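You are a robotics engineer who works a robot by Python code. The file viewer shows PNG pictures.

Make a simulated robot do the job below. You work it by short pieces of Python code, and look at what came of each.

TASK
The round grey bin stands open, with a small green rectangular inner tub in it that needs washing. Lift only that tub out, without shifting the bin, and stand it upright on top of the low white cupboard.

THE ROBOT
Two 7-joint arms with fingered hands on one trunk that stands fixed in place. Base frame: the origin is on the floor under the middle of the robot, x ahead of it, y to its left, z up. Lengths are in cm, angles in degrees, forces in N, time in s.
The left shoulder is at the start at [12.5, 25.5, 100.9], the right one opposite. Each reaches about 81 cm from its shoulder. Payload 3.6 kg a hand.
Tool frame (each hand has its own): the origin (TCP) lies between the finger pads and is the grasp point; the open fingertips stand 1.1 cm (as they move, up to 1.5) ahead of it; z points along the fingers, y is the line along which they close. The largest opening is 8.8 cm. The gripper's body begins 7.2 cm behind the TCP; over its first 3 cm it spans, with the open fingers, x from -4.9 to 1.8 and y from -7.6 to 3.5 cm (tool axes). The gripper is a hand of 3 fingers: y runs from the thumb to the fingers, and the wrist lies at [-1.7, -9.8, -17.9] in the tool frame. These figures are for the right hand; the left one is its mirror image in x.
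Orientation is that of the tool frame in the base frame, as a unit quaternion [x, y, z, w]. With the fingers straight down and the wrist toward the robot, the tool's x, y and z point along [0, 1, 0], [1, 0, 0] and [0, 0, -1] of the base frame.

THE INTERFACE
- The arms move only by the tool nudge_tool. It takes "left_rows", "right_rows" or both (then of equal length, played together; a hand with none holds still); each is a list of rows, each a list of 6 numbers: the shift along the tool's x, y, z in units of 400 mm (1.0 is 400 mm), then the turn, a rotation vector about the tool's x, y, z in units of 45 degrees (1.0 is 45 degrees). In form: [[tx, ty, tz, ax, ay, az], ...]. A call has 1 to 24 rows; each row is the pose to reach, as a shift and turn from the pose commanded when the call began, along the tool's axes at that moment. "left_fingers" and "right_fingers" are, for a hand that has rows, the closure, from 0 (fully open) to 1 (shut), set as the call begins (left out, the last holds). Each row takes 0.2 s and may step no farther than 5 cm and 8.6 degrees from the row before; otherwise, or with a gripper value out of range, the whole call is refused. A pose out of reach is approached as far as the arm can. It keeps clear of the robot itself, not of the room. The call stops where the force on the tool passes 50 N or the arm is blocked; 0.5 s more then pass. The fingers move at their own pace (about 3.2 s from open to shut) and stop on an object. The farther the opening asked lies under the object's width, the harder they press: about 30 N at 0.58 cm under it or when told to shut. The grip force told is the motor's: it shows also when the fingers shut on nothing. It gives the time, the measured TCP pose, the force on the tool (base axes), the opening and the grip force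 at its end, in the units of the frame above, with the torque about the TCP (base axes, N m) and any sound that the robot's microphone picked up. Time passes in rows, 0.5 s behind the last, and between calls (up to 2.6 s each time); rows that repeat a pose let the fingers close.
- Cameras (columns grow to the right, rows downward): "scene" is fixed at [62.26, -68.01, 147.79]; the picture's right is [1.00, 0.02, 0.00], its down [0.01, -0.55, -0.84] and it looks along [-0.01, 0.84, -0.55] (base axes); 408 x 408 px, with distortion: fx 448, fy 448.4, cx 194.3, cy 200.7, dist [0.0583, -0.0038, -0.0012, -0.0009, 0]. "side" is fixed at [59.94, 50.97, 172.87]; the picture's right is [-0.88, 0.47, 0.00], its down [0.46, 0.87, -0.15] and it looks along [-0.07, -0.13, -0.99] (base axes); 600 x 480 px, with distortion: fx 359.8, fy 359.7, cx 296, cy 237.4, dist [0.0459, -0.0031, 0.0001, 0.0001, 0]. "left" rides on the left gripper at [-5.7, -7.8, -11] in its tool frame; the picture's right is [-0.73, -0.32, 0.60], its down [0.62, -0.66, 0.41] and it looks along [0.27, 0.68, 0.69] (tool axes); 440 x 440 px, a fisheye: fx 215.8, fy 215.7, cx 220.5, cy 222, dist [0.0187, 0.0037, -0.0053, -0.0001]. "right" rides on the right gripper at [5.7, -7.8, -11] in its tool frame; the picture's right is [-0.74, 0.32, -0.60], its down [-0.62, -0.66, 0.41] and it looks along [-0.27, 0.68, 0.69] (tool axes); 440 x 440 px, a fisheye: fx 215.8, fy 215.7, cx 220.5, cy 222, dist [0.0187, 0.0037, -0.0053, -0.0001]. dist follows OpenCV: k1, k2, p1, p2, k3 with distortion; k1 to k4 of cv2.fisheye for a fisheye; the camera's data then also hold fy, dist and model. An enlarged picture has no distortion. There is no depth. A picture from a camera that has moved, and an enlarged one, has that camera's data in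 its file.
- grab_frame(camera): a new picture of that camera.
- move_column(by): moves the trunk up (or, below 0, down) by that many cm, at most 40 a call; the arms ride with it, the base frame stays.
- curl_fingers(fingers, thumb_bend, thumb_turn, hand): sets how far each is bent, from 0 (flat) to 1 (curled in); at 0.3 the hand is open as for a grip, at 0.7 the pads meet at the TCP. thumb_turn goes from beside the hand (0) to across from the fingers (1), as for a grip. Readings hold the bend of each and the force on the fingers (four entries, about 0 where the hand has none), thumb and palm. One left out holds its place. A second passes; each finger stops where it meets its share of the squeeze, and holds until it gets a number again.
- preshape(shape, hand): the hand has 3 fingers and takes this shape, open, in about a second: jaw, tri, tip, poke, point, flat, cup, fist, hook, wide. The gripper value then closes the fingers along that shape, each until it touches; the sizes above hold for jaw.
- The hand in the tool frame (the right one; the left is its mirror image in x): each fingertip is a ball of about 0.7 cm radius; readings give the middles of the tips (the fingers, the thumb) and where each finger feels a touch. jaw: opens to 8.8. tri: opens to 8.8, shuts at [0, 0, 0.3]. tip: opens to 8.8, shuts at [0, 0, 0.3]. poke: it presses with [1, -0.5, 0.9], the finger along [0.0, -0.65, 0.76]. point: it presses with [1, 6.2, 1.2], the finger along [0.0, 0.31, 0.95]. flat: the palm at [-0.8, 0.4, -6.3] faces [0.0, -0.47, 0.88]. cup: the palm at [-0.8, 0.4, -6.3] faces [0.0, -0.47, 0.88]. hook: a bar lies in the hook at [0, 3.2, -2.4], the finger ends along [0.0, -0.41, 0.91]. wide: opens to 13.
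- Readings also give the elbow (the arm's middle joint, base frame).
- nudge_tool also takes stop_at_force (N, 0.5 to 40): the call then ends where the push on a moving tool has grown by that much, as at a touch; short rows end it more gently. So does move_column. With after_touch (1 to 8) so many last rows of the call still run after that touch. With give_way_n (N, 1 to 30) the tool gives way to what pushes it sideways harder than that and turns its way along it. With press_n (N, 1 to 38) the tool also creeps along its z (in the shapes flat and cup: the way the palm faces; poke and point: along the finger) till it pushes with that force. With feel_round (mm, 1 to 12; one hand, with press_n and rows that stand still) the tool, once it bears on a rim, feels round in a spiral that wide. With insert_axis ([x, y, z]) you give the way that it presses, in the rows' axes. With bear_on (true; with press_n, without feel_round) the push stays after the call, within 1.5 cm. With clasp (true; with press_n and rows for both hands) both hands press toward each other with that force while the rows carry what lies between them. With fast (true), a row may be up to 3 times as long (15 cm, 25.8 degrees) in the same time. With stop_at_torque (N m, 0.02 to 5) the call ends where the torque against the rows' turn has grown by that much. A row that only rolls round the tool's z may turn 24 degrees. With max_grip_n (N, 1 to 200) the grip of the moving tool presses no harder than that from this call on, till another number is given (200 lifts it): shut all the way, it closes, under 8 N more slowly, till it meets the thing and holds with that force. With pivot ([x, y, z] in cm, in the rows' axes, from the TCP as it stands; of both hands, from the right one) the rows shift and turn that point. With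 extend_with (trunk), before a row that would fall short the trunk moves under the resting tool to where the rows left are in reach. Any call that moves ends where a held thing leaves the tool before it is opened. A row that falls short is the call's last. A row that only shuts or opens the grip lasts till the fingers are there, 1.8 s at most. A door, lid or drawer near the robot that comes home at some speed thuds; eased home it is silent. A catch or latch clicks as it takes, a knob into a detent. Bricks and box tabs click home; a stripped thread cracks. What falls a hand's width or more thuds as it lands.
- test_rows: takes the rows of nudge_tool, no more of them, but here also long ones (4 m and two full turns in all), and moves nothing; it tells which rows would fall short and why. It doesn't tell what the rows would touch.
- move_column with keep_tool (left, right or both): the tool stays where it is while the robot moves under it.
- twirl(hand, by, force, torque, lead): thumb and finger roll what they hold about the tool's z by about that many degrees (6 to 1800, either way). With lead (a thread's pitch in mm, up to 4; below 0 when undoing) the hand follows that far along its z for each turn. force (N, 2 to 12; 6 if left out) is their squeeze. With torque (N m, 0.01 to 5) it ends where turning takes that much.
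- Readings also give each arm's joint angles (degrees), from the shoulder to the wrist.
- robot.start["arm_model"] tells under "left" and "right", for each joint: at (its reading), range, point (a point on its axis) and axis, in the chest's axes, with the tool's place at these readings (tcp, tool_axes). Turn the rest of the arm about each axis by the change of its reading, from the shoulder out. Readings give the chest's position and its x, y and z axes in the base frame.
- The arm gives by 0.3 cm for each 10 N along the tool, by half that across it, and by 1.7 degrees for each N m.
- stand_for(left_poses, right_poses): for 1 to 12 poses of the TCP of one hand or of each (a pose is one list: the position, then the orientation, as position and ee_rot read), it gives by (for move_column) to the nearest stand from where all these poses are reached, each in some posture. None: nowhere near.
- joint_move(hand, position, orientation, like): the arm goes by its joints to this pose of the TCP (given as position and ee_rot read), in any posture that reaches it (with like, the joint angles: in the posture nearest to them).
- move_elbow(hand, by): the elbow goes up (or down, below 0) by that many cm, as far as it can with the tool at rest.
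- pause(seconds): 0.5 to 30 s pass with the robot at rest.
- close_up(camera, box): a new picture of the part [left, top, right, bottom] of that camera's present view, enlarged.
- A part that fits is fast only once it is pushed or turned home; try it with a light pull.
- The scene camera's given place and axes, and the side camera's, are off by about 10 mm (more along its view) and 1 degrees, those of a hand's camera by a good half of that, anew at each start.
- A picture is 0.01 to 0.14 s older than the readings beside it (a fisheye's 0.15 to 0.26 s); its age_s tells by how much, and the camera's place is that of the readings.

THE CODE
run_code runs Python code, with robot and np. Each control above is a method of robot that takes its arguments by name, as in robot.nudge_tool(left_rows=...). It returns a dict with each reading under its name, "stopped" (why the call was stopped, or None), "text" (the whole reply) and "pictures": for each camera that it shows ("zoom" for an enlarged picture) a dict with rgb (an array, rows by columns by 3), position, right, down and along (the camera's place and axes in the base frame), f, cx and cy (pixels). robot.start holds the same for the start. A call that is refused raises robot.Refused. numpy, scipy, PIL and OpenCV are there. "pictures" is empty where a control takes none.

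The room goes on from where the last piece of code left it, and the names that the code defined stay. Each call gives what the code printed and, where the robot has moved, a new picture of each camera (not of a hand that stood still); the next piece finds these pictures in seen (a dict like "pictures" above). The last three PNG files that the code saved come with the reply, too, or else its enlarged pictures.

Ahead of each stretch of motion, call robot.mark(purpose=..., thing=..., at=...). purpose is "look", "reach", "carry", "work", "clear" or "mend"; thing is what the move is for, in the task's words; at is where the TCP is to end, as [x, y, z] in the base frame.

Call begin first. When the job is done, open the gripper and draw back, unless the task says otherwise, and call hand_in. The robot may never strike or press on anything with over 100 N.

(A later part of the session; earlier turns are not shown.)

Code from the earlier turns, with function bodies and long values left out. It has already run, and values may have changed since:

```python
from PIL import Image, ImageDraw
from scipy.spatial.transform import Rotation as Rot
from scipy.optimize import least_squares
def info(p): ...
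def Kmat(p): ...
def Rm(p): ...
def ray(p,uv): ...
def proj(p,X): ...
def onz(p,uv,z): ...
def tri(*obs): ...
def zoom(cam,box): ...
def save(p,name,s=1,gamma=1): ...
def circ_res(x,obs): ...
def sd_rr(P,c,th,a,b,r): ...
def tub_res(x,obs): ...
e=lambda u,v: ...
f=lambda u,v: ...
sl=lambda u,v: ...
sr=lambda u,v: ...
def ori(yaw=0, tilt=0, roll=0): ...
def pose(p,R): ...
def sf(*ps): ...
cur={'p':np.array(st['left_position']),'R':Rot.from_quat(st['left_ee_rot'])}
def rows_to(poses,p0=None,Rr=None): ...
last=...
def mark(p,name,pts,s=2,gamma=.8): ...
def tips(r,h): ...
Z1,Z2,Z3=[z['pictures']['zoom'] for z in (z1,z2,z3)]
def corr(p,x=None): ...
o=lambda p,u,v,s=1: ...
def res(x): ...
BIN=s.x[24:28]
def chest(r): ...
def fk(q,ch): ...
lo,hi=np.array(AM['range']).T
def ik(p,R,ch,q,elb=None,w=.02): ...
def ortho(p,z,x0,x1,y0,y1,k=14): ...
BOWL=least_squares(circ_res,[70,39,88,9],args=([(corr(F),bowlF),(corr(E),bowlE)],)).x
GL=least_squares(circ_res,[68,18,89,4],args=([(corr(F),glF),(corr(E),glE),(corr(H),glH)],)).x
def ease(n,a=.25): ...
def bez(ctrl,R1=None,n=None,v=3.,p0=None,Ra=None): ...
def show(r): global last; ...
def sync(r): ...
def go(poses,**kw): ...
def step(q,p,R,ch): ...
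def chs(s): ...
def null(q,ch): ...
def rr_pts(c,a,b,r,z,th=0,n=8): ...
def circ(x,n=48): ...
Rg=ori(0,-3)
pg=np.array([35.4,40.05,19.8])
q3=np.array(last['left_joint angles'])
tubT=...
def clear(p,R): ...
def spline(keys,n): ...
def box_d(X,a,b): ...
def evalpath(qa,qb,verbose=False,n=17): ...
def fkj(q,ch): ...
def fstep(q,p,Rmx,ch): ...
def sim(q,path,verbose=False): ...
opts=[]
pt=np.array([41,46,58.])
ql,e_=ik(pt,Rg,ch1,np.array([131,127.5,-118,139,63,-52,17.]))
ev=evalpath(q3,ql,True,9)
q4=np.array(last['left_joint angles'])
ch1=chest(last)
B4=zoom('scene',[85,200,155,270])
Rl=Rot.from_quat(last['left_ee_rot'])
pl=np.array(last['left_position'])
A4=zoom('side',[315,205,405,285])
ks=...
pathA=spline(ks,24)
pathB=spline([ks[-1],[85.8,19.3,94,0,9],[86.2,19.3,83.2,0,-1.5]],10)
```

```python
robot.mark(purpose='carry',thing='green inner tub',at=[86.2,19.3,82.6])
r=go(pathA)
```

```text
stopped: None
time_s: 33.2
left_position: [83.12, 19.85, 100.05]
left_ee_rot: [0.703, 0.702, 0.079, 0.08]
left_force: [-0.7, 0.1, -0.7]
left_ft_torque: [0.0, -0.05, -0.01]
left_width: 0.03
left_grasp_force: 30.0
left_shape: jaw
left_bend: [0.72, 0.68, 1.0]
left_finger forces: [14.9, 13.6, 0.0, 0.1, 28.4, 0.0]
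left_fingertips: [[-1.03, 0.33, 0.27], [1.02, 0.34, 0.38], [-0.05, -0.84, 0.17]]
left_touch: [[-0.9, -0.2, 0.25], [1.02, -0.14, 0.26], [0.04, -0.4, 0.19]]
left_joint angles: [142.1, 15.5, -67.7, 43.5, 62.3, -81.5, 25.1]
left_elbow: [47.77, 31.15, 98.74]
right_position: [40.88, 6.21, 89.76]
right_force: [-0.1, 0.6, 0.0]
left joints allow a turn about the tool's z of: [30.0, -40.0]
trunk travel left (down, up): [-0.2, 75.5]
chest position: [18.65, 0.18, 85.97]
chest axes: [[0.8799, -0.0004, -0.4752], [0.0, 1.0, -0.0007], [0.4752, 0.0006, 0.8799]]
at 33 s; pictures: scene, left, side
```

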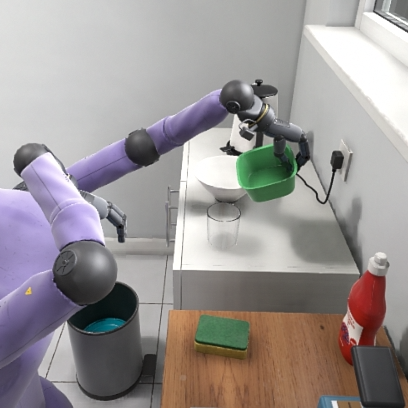

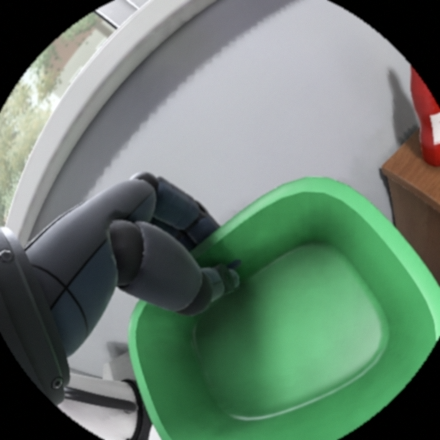

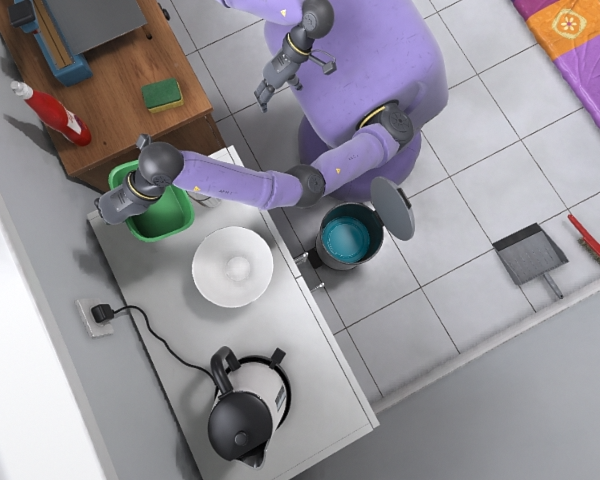

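```python
tubT=Rg.inv().apply(np.r_[rr_pts([29.5,40.1],6.5,8.95,4,22.2),rr_pts([29.5,40.1],5.6,7.7,3.4,19.6),rr_pts([29.45,40.1],5.0,6.8,3,17.0)]-pg)
Rl=Rot.from_quat(last['left_ee_rot']);pl=np.array(last['left_position']);q5=np.array(last['left_joint angles']);ch1=chest(last)
B5=zoom('scene',[185,105,345,285]);B5['cam']='scene'
pf=np.array([86.2,19.3,82.5]);Rf=ori(0,-3)
M=np.r_[Rl.apply(np.r_[tubT[:36],tubT[72:]])+pl,Rf.apply(tubT[72:])+pf,circ(GL,20),circ(BOWL,30)]
mark(corr(B5),'a.png',M,2.6)
A6=zoom('side',[80,125,290,315]);A6['cam']='side'
mark(corr(A6),'b.png',M,1.7)
H2=zoom('right',[130,10,280,160]);H2['cam']='right'
mark(corr(H2),'c.png',M,2)
pathB=spline([ks[-1],[85.9,19.3,94,0,9],[86.3,19.3,88,0,1.5],[86.2,19.3,84,0,-2.5]],13)
pathC=bez([[86.3,19.3,81.9]],ori(0,-3),n=8,p0=pathB[-1][0],Ra=pathB[-1][1])
sim(q5,pathB+pathC,True)
print(robot.test_rows(left_rows=rows_to(pathB+pathC))['text'])
```

```text
[83.3 19.8 99.7] [141.  15. -68.  43.  62. -81.  25.] elb [48.  31.1 98.4] 0.01 [ 5.3  7.  94. ]
[84.  19.6 98.6] [141.  14. -68.  41.  62. -80.  24.] elb [48.3 30.6 98. ] 0.02 [ 4.7  6.5 93. ]
[84.8 19.5 97.3] [140.  13. -68.  39.  62. -78.  23.] elb [48.6 29.9 97.6] 0.04 [ 4.3  5.9 91.8]
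[85.4 19.4 95.9] [139.  12. -69.  36.  62. -77.  22.] elb [48.8 29.3 97.1] 0.03 [ 4.2  5.6 90.6]
[85.8 19.3 94.5] [138.  11. -69.  35.  62. -77.  22.] elb [49.1 28.9 96.6] 0.02 [ 4.2  5.3 89.4]
[86.  19.3 93.1] [137.  11. -69.  34.  63. -77.  22.] elb [49.3 28.8 96.1] 0.02 [ 3.6  4.8 88.3]
[86.1 19.3 91.6] [136.  10. -69.  33.  63. -77.  21.] elb [49.5 28.4 95.6] 0.02 [ 3.4  4.3 87.1]
[86.2 19.3 90.1] [135.   9. -69.  30.  63. -77.  20.] elb [49.7 27.8 95.2] 0.03 [ 2.9  3.8 86. ]
[86.3 19.3 88.6] [134.   8. -69.  28.  64. -77.  18.] elb [49.9 27.2 94.8] 0.03 [ 2.4  3.2 84.8]
[86.3 19.3 87.1] [133.   8. -69.  27.  64. -77.  18.] elb [50.1 26.9 94.2] 0.02 [ 2.3  2.8 83.7]
[86.3 19.3 85.6] [132.   7. -69.  26.  65. -78.  17.] elb [50.3 26.8 93.6] 0.02 [ 2.3  2.7 82.5]
[86.2 19.3 84.4] [131.   7. -69.  26.  65. -78.  17.] elb [50.4 26.8 93.1] 0.01 [ 2.3  2.7 81.4]
[86.2 19.3 84. ] [130.   7. -69.  26.  65. -78.  17.] elb [50.5 26.8 92.9] 0.0 [ 2.3  2.7 81.1]
[86.2 19.3 83.9] [130.   7. -69.  26.  65. -78.  17.] elb [50.5 26.8 92.8] 0.0 [ 2.3  2.7 81. ]
[86.2 19.3 83.7] [130.   8. -69.  27.  65. -78.  18.] elb [50.5 27.  92.6] 0.0 [ 2.3  2.7 80.8]
[86.2 19.3 83.3] [130.   8. -69.  27.  65. -77.  18.] elb [50.6 27.1 92.4] 0.0 [ 2.4  2.7 80.4]
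[86.2 19.3 83. ] [129.   8. -69.  28.  64. -77.  18.] elb [50.6 27.3 92.2] 0.0 [ 2.4  2.7 80.1]
[86.3 19.3 82.6] [129.   9. -70.  29.  64. -77.  19.] elb [50.6 27.4 92. ] 0.0 [ 2.4  2.8 79.8]
[86.3 19.3 82.2] [128.   9. -70.  29.  64. -77.  19.] elb [50.7 27.6 91.7] 0.0 [ 2.4  2.8 79.4]
[86.3 19.3 82. ] [128.   9. -70.  30.  64. -77.  19.] elb [50.7 27.7 91.6] 0.0 [ 2.4  2.8 79.2]
[86.3 19.3 81.9] [128.   9. -70.  30.  64. -77.  19.] elb [50.7 27.7 91.5] 0.0 [ 2.4  2.8 79.1]
every row is in reach
left fingertips at the last pose, as now bent (base frame): [[86.6, 18.3, 81.6], [86.6, 20.3, 81.6], [85.4, 19.2, 81.7]]
at 33 s; pictures: scene, side, a.png, b.png, c.png
```

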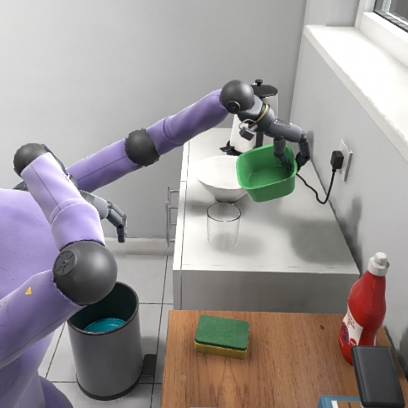

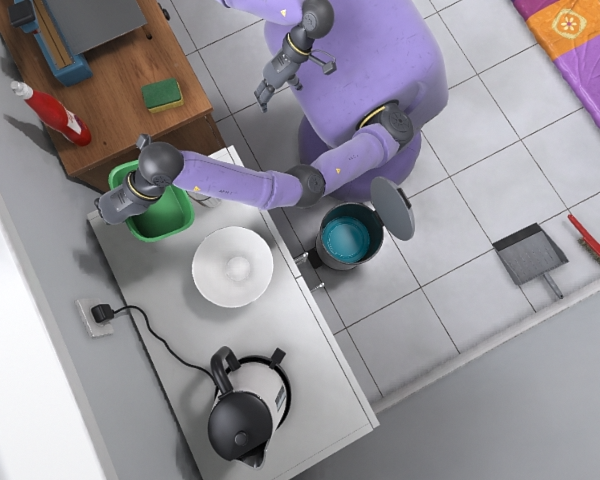

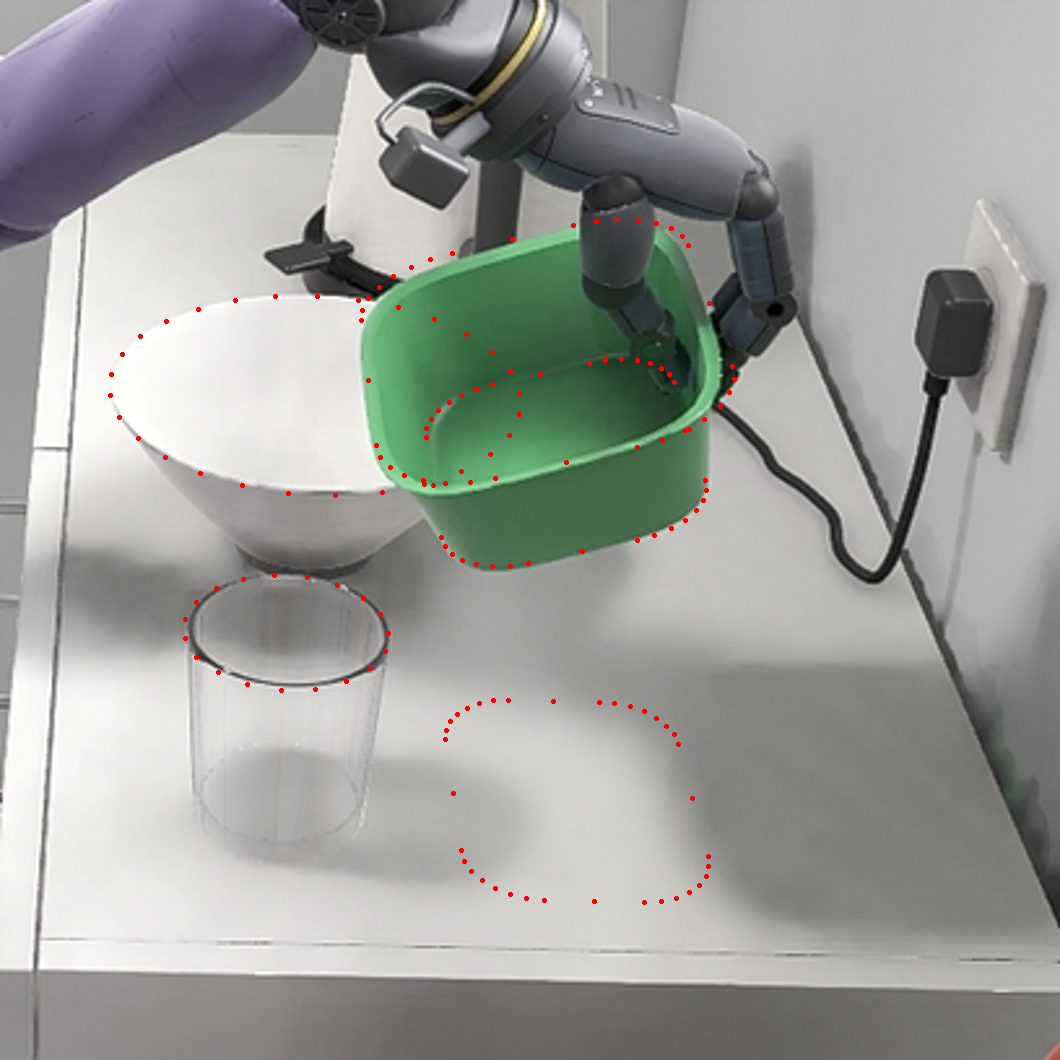

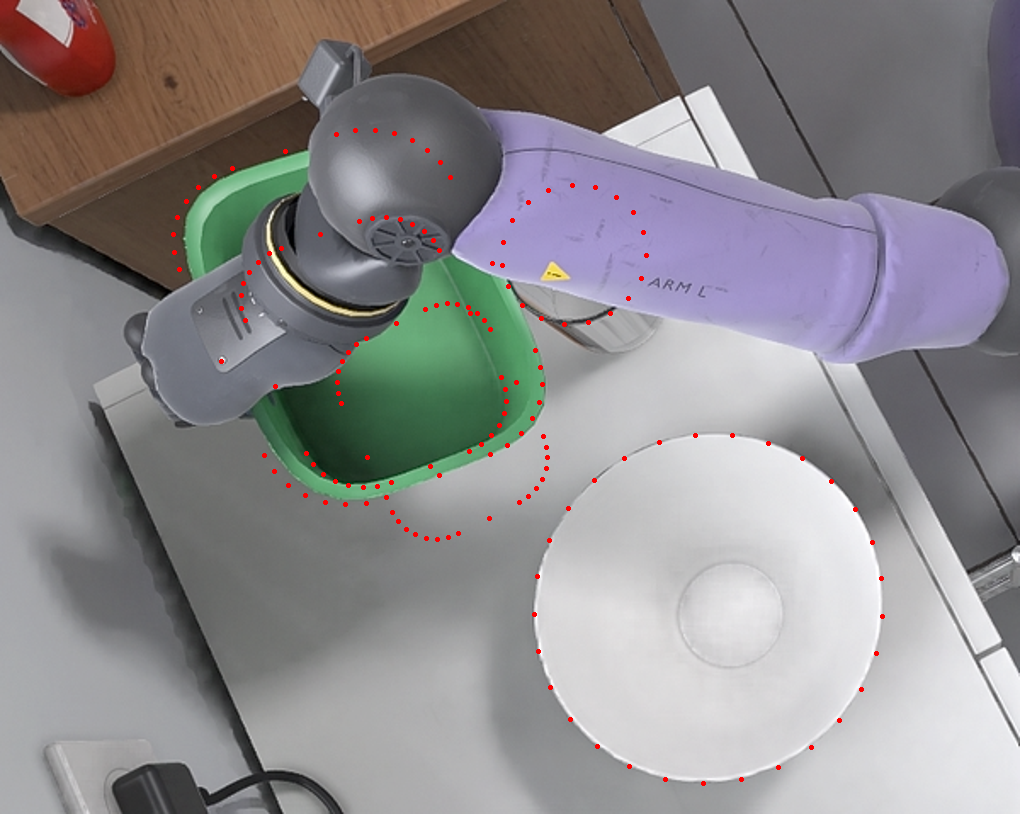

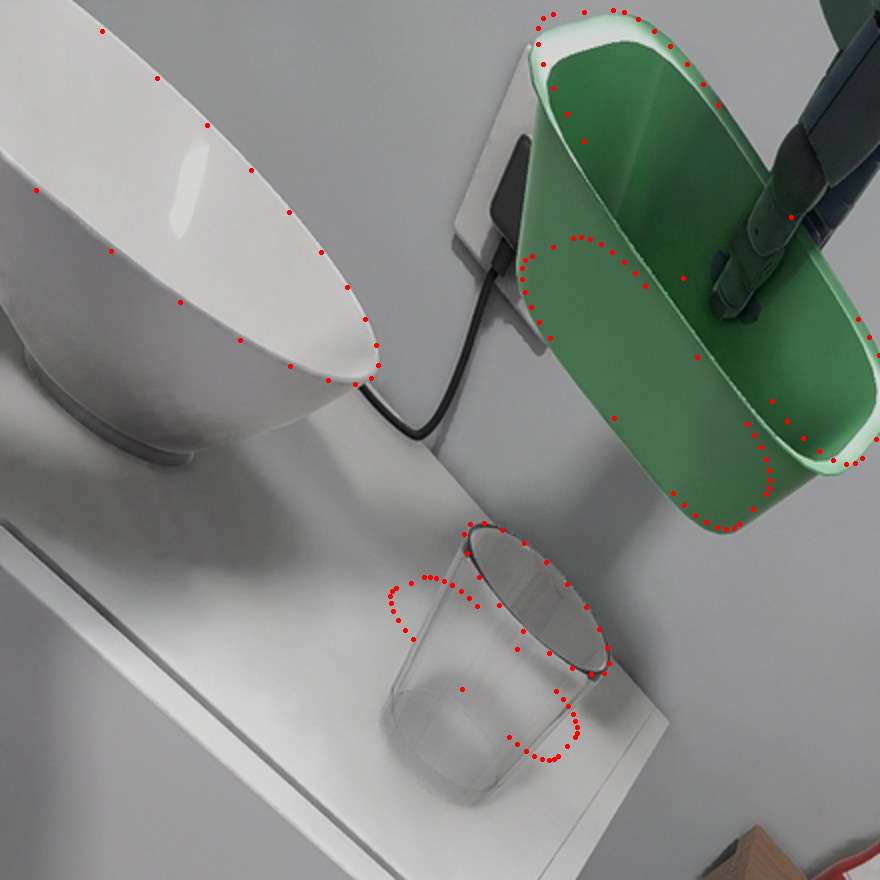

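```python
robot.mark(purpose='carry',thing='green inner tub',at=[86.3,19.3,82.5])
r=go(pathB)
if r['stopped'] is None and np.linalg.norm(np.array(r['left_position'])-pathB[-1][0])<.6 and r['left_elbow'][2]>91:
    r=go(pathC,stop_at_force=2.5)
```

```text
stopped: None
time_s: 36.9
left_position: [86.02, 19.45, 84.17]
left_ee_rot: [0.707, 0.707, -0.017, -0.014]
left_force: [0.2, 0.2, -1.0]
left_ft_torque: [-0.02, -0.04, -0.03]
left_width: 0.03
left_grasp_force: 29.5
left_shape: jaw
left_bend: [0.72, 0.68, 1.0]
left_finger forces: [14.9, 13.5, 0.0, 0.0, 28.4, 0.0]
left_fingertips: [[-1.03, 0.33, 0.27], [1.02, 0.34, 0.38], [-0.05, -0.84, 0.17]]
left_touch: [[-0.94, -0.17, 0.36], [1.02, -0.19, 0.34], [0.04, -0.46, 0.26]]
left_joint angles: [129.8, 8.7, -66.2, 29.4, 61.9, -79.5, 18.6]
left_elbow: [50.31, 27.82, 92.77]
right_position: [40.88, 6.21, 89.75]
right_force: [-0.2, 0.5, 0.4]
left joints allow a turn about the tool's z of: [10.0, -20.0]
trunk travel left (down, up): [-0.2, 75.5]
chest position: [18.67, 0.17, 85.96]
chest axes: [[0.8798, -0.0003, -0.4754], [0.0, 1.0, -0.0006], [0.4754, 0.0005, 0.8798]]
stopped: stopped in row 7 (left hand): the force on the tool changed by as much as was asked; the commanded pose now lies on the row's line, as far along as the tool got
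time_s: 38.8
left_position: [86.17, 19.36, 82.47]
left_ee_rot: [0.708, 0.706, -0.017, -0.016]
left_force: [0.4, 0.2, 1.5]
left_ft_torque: [-0.02, 0.03, -0.02]
left_width: 0.03
left_grasp_force: 30.3
left_shape: jaw
left_bend: [0.72, 0.68, 1.0]
left_finger forces: [15.4, 13.6, 0.0, 0.0, 28.8, 0.1]
left_fingertips: [[-1.03, 0.33, 0.27], [1.02, 0.34, 0.38], [-0.05, -0.84, 0.17]]
left_touch: [[-0.84, -0.08, 0.19], [0.98, -0.15, 0.26], [0.02, -0.5, 0.3]]
left_joint angles: [127.7, 10.3, -66.2, 33.1, 61.2, -79.2, 20.4]
left_elbow: [50.49, 28.22, 91.62]
right_position: [40.88, 6.2, 89.75]
right_force: [-0.5, 0.4, -0.2]
left joints allow a turn about the tool's z of: [10.0, -20.0]
trunk travel left (down, up): [-0.3, 75.5]
chest position: [18.65, 0.17, 85.97]
chest axes: [[0.8799, -0.0003, -0.4752], [0.0, 1.0, -0.0005], [0.4752, 0.0005, 0.8799]]
stopped in row 7 (left hand): the force on the tool changed by as much as was asked; the commanded pose now lies on the row's line, as far along as the tool got
at 39 s; pictures: scene, left, side
```

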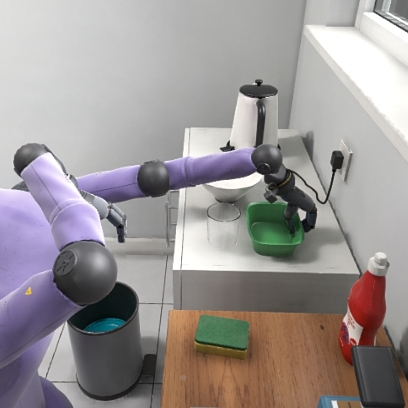

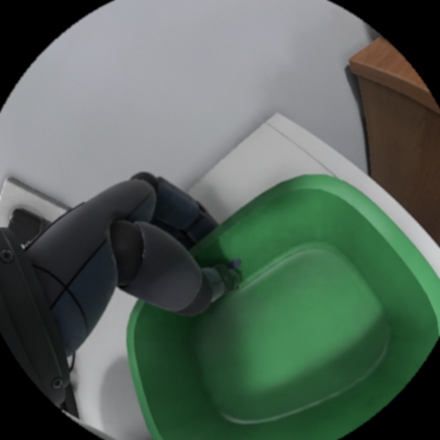

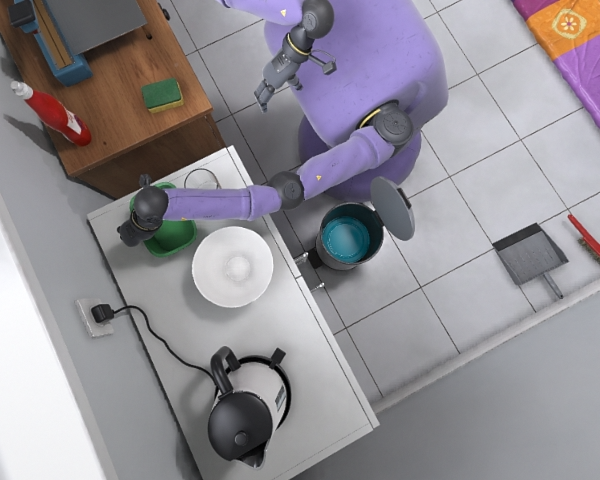

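```python
robot.mark(purpose='clear',thing='green inner tub',at=[68,26,104])
r=go([(cur['p'],cur['R'])],left_fingers=.45)
p_=cur['p']
pathD=spline([list(p_)+[0,-2.7],[86,19.4,87.5,0,2],[83,19.8,96,0,8],[76,22,102,0,10],[68,26,104,0,10]],16)
t=robot.test_rows(left_rows=rows_to(pathD))['text'];print(t)
sim(np.array(r['left_joint angles']),pathD,True)
if r['left_width']>3.5 and max(r['left_finger forces'])<.5 and t.startswith('every'):
    r=go(pathD,left_fingers=0.)
```

```text
stopped: None
time_s: 40.1
left_position: [86.27, 19.24, 82.64]
left_ee_rot: [0.707, 0.707, -0.018, -0.017]
left_force: [-0.4, 0.0, 0.0]
left_mean force: [0.09, 0.09, 0.64]
left_ft_torque: [0.01, -0.01, -0.03]
left_width: 4.77
left_grasp_force: 0.1
left_shape: jaw
left_bend: [0.48, 0.48, 1.0]
left_finger forces: [0.1, 0.0, 0.1, 0.1, 0.0, 0.0]
left_fingertips: [[-1.0, 3.26, 0.44], [0.94, 3.2, 0.36], [-0.03, -3.31, 0.3]]
left_joint angles: [127.8, 9.8, -66.1, 32.1, 61.2, -79.1, 20.0]
left_elbow: [50.42, 28.13, 91.97]
right_position: [40.88, 6.2, 89.76]
right_force: [-0.1, -0.1, -0.4]
left joints allow a turn about the tool's z of: [10.0, -20.0]
trunk travel left (down, up): [-0.3, 75.5]
chest position: [18.66, 0.17, 85.96]
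chest axes: [[0.8798, -0.0003, -0.4753], [0.0, 1.0, -0.0006], [0.4753, 0.0005, 0.8798]]
every row is in reach
left fingertips at the last pose, as now bent (base frame): [[71.4, 24.9, 104.3], [71.4, 26.9, 104.3], [65.0, 25.9, 103.3]]
[86.2 19.4 83. ] [128.  10. -66.  31.  61. -78.  20.] elb [50.7 28.  91.6] 0.0 [ 2.3  2.6 80. ]
[86.1 19.4 84.6] [129.  10. -66.  33.  61. -79.  20.] elb [50.5 28.4 92.2] 0.02 [ 2.2  2.6 81.4]
[86.  19.4 87. ] [131.  11. -66.  34.  60. -79.  21.] elb [50.2 28.7 93.2] 0.04 [ 2.1  2.5 83.3]
[85.7 19.4 89.3] [133.  11. -66.  35.  60. -79.  21.] elb [49.9 29.  94.1] 0.04 [ 2.2  3.1 85.3]
[85.1 19.5 91.7] [134.  13. -65.  38.  60. -81.  23.] elb [49.6 29.7 95. ] 0.0 [ 2.4  3.8 87.3]
[84.1 19.6 93.9] [136.  14. -65.  42.  60. -82.  24.] elb [49.2 30.6 95.7] 0.0 [ 2.2  4.1 89.3]
[83.  19.8 95.9] [137.  16. -65.  45.  60. -84.  25.] elb [48.8 31.3 96.4] 0.0 [ 2.4  4.6 91.1]
[81.7 20.1 97.7] [138.  17. -64.  49.  60. -86.  27.] elb [48.3 32.3 97. ] 0.0 [ 3.7  5.5 92.8]
[80.  20.6 99.5] [140.  20. -63.  53.  61. -89.  28.] elb [47.8 33.6 97.5] 0.0 [ 5.3  6.6 94.4]
[ 78.   21.3 100.9] [141.  23. -63.  58.  62. -92.  30.] elb [47.1 35.  97.9] 0.0 [ 6.7  7.8 95.8]
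[ 76.1  22.  102. ] [141.  25. -62.  63.  63. -95.  31.] elb [46.5 36.4 98.1] 0.0 [ 7.7  8.7 96.8]
[ 74.1  22.8 102.7] [142.  28. -61.  68.  64. -98.  33.] elb [45.9 37.8 98.2] 0.0 [ 8.5  9.4 97.5]
[ 72.1  23.8 103.4] [ 143.   31.  -60.   72.   66. -100.   34.] elb [45.1 39.2 98.2] 0.0 [ 9.3 10.1 98.2]
[ 70.   24.9 103.8] [ 143.   34.  -58.   77.   67. -103.   35.] elb [44.3 40.7 98.1] 0.0 [10.2 10.7 98.6]
[ 68.5  25.7 104. ] [ 143.   36.  -58.   80.   68. -105.   36.] elb [43.7 41.8 97.9] 0.05 [10.7 11.  98.8]
[ 68.  26. 104.] [ 143.   37.  -57.   81.   69. -105.   36.] elb [43.5 42.1 97.8] 0.0 [10.9 11.  98.8]
stopped: None
time_s: 44.5
left_position: [68.15, 25.85, 104.23]
left_ee_rot: [0.704, 0.705, 0.06, 0.058]
left_force: [0.0, 0.8, -0.2]
left_ft_torque: [0.0, -0.01, 0.01]
left_width: 8.3
left_grasp_force: 0.0
left_shape: jaw
left_bend: [0.3, 0.34, 0.97]
left_finger forces: [0.0, 0.1, 0.1, 0.1, 0.1, 0.0]
left_fingertips: [[-1.09, 5.1, 0.39], [1.0, 5.05, 0.41], [0.06, -5.18, 0.09]]
left_joint angles: [143.4, 35.7, -56.8, 79.9, 68.5, -106.0, 36.1]
left_elbow: [43.23, 41.8, 98.07]
right_position: [40.88, 6.24, 89.76]
right_force: [-0.9, 0.5, 0.3]
left joints allow a turn about the tool's z of: [80.0, -70.0]
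trunk travel left (down, up): [-0.3, 75.5]
chest position: [18.43, 0.06, 86.02]
chest axes: [[0.8809, -0.0005, -0.4732], [0.0, 1.0, -0.001], [0.4732, 0.0009, 0.8809]]
at 44 s; pictures: scene, left, side
```

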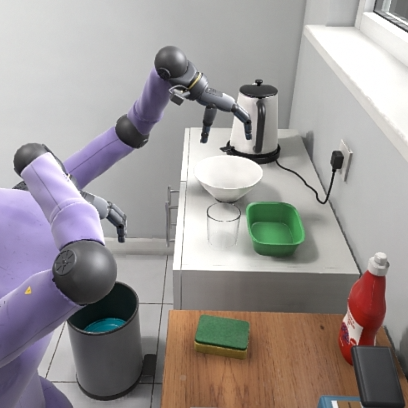

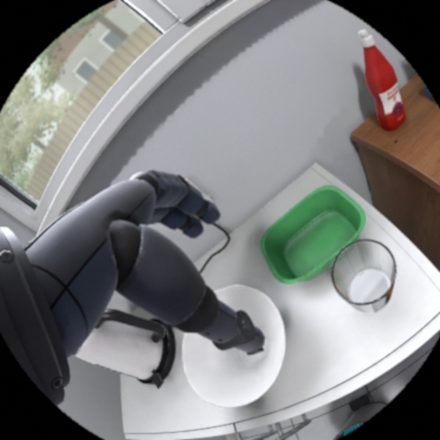

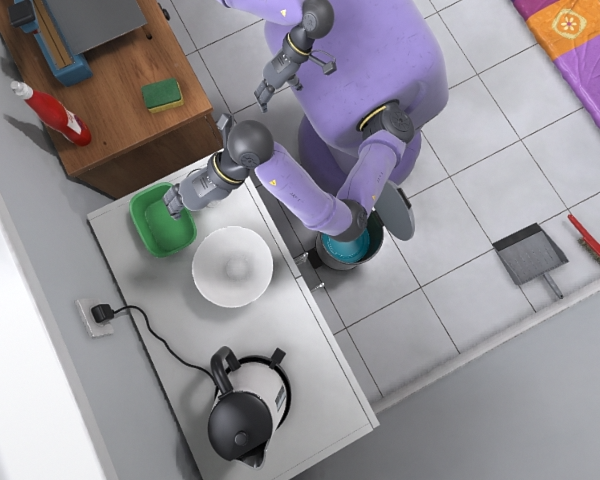

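```python
B6=zoom('scene',[170,120,370,290]);B6['cam']='scene';mark(corr(B6),'a.png',np.r_[circ(GL,20),circ(BOWL,30)],2.2)
B7=zoom('scene',[20,230,198,408]);B7['cam']='scene';mark(corr(B7),'b.png',circ(BIN),1)
save(np.concatenate([Z2['rgb'],np.array(Image.open('b.png'))],1),'b.png',1.3)
```

```text
at 44 s; pictures: a.png, b.png
```

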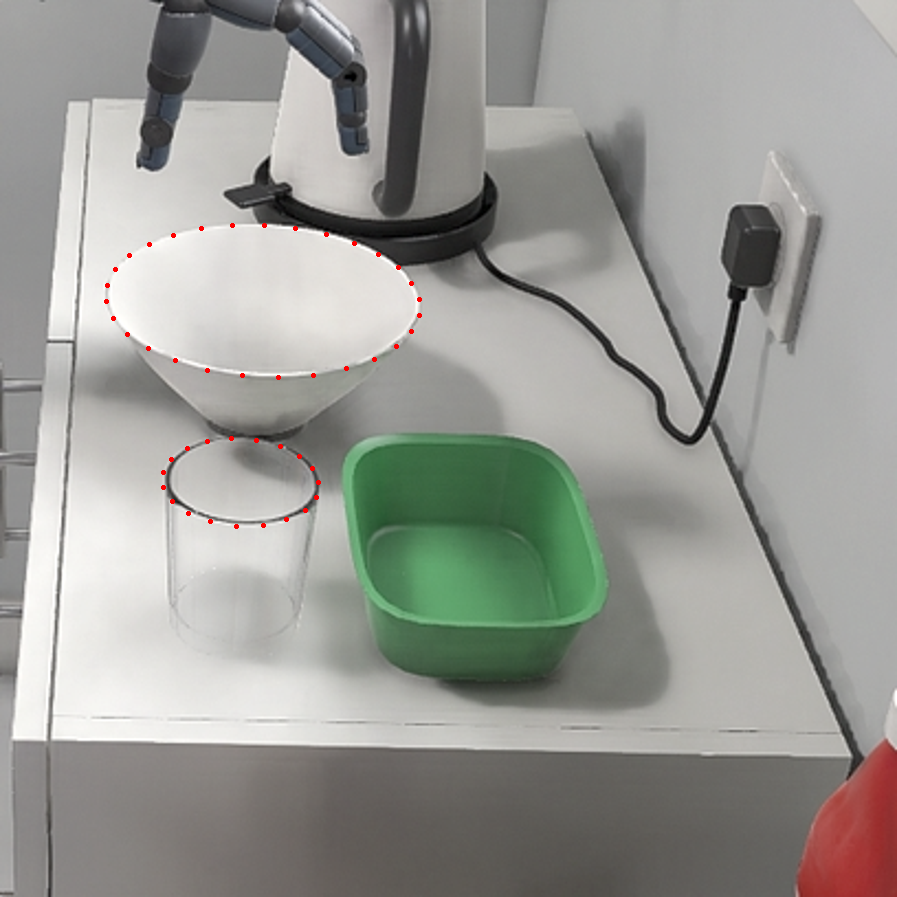

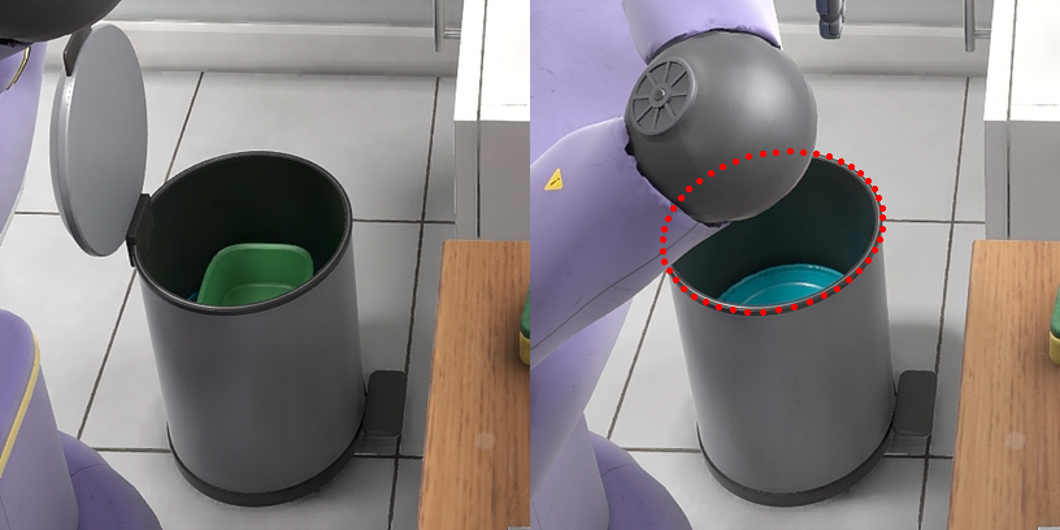

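Request:
hand_in()

```text
Handed in.
```

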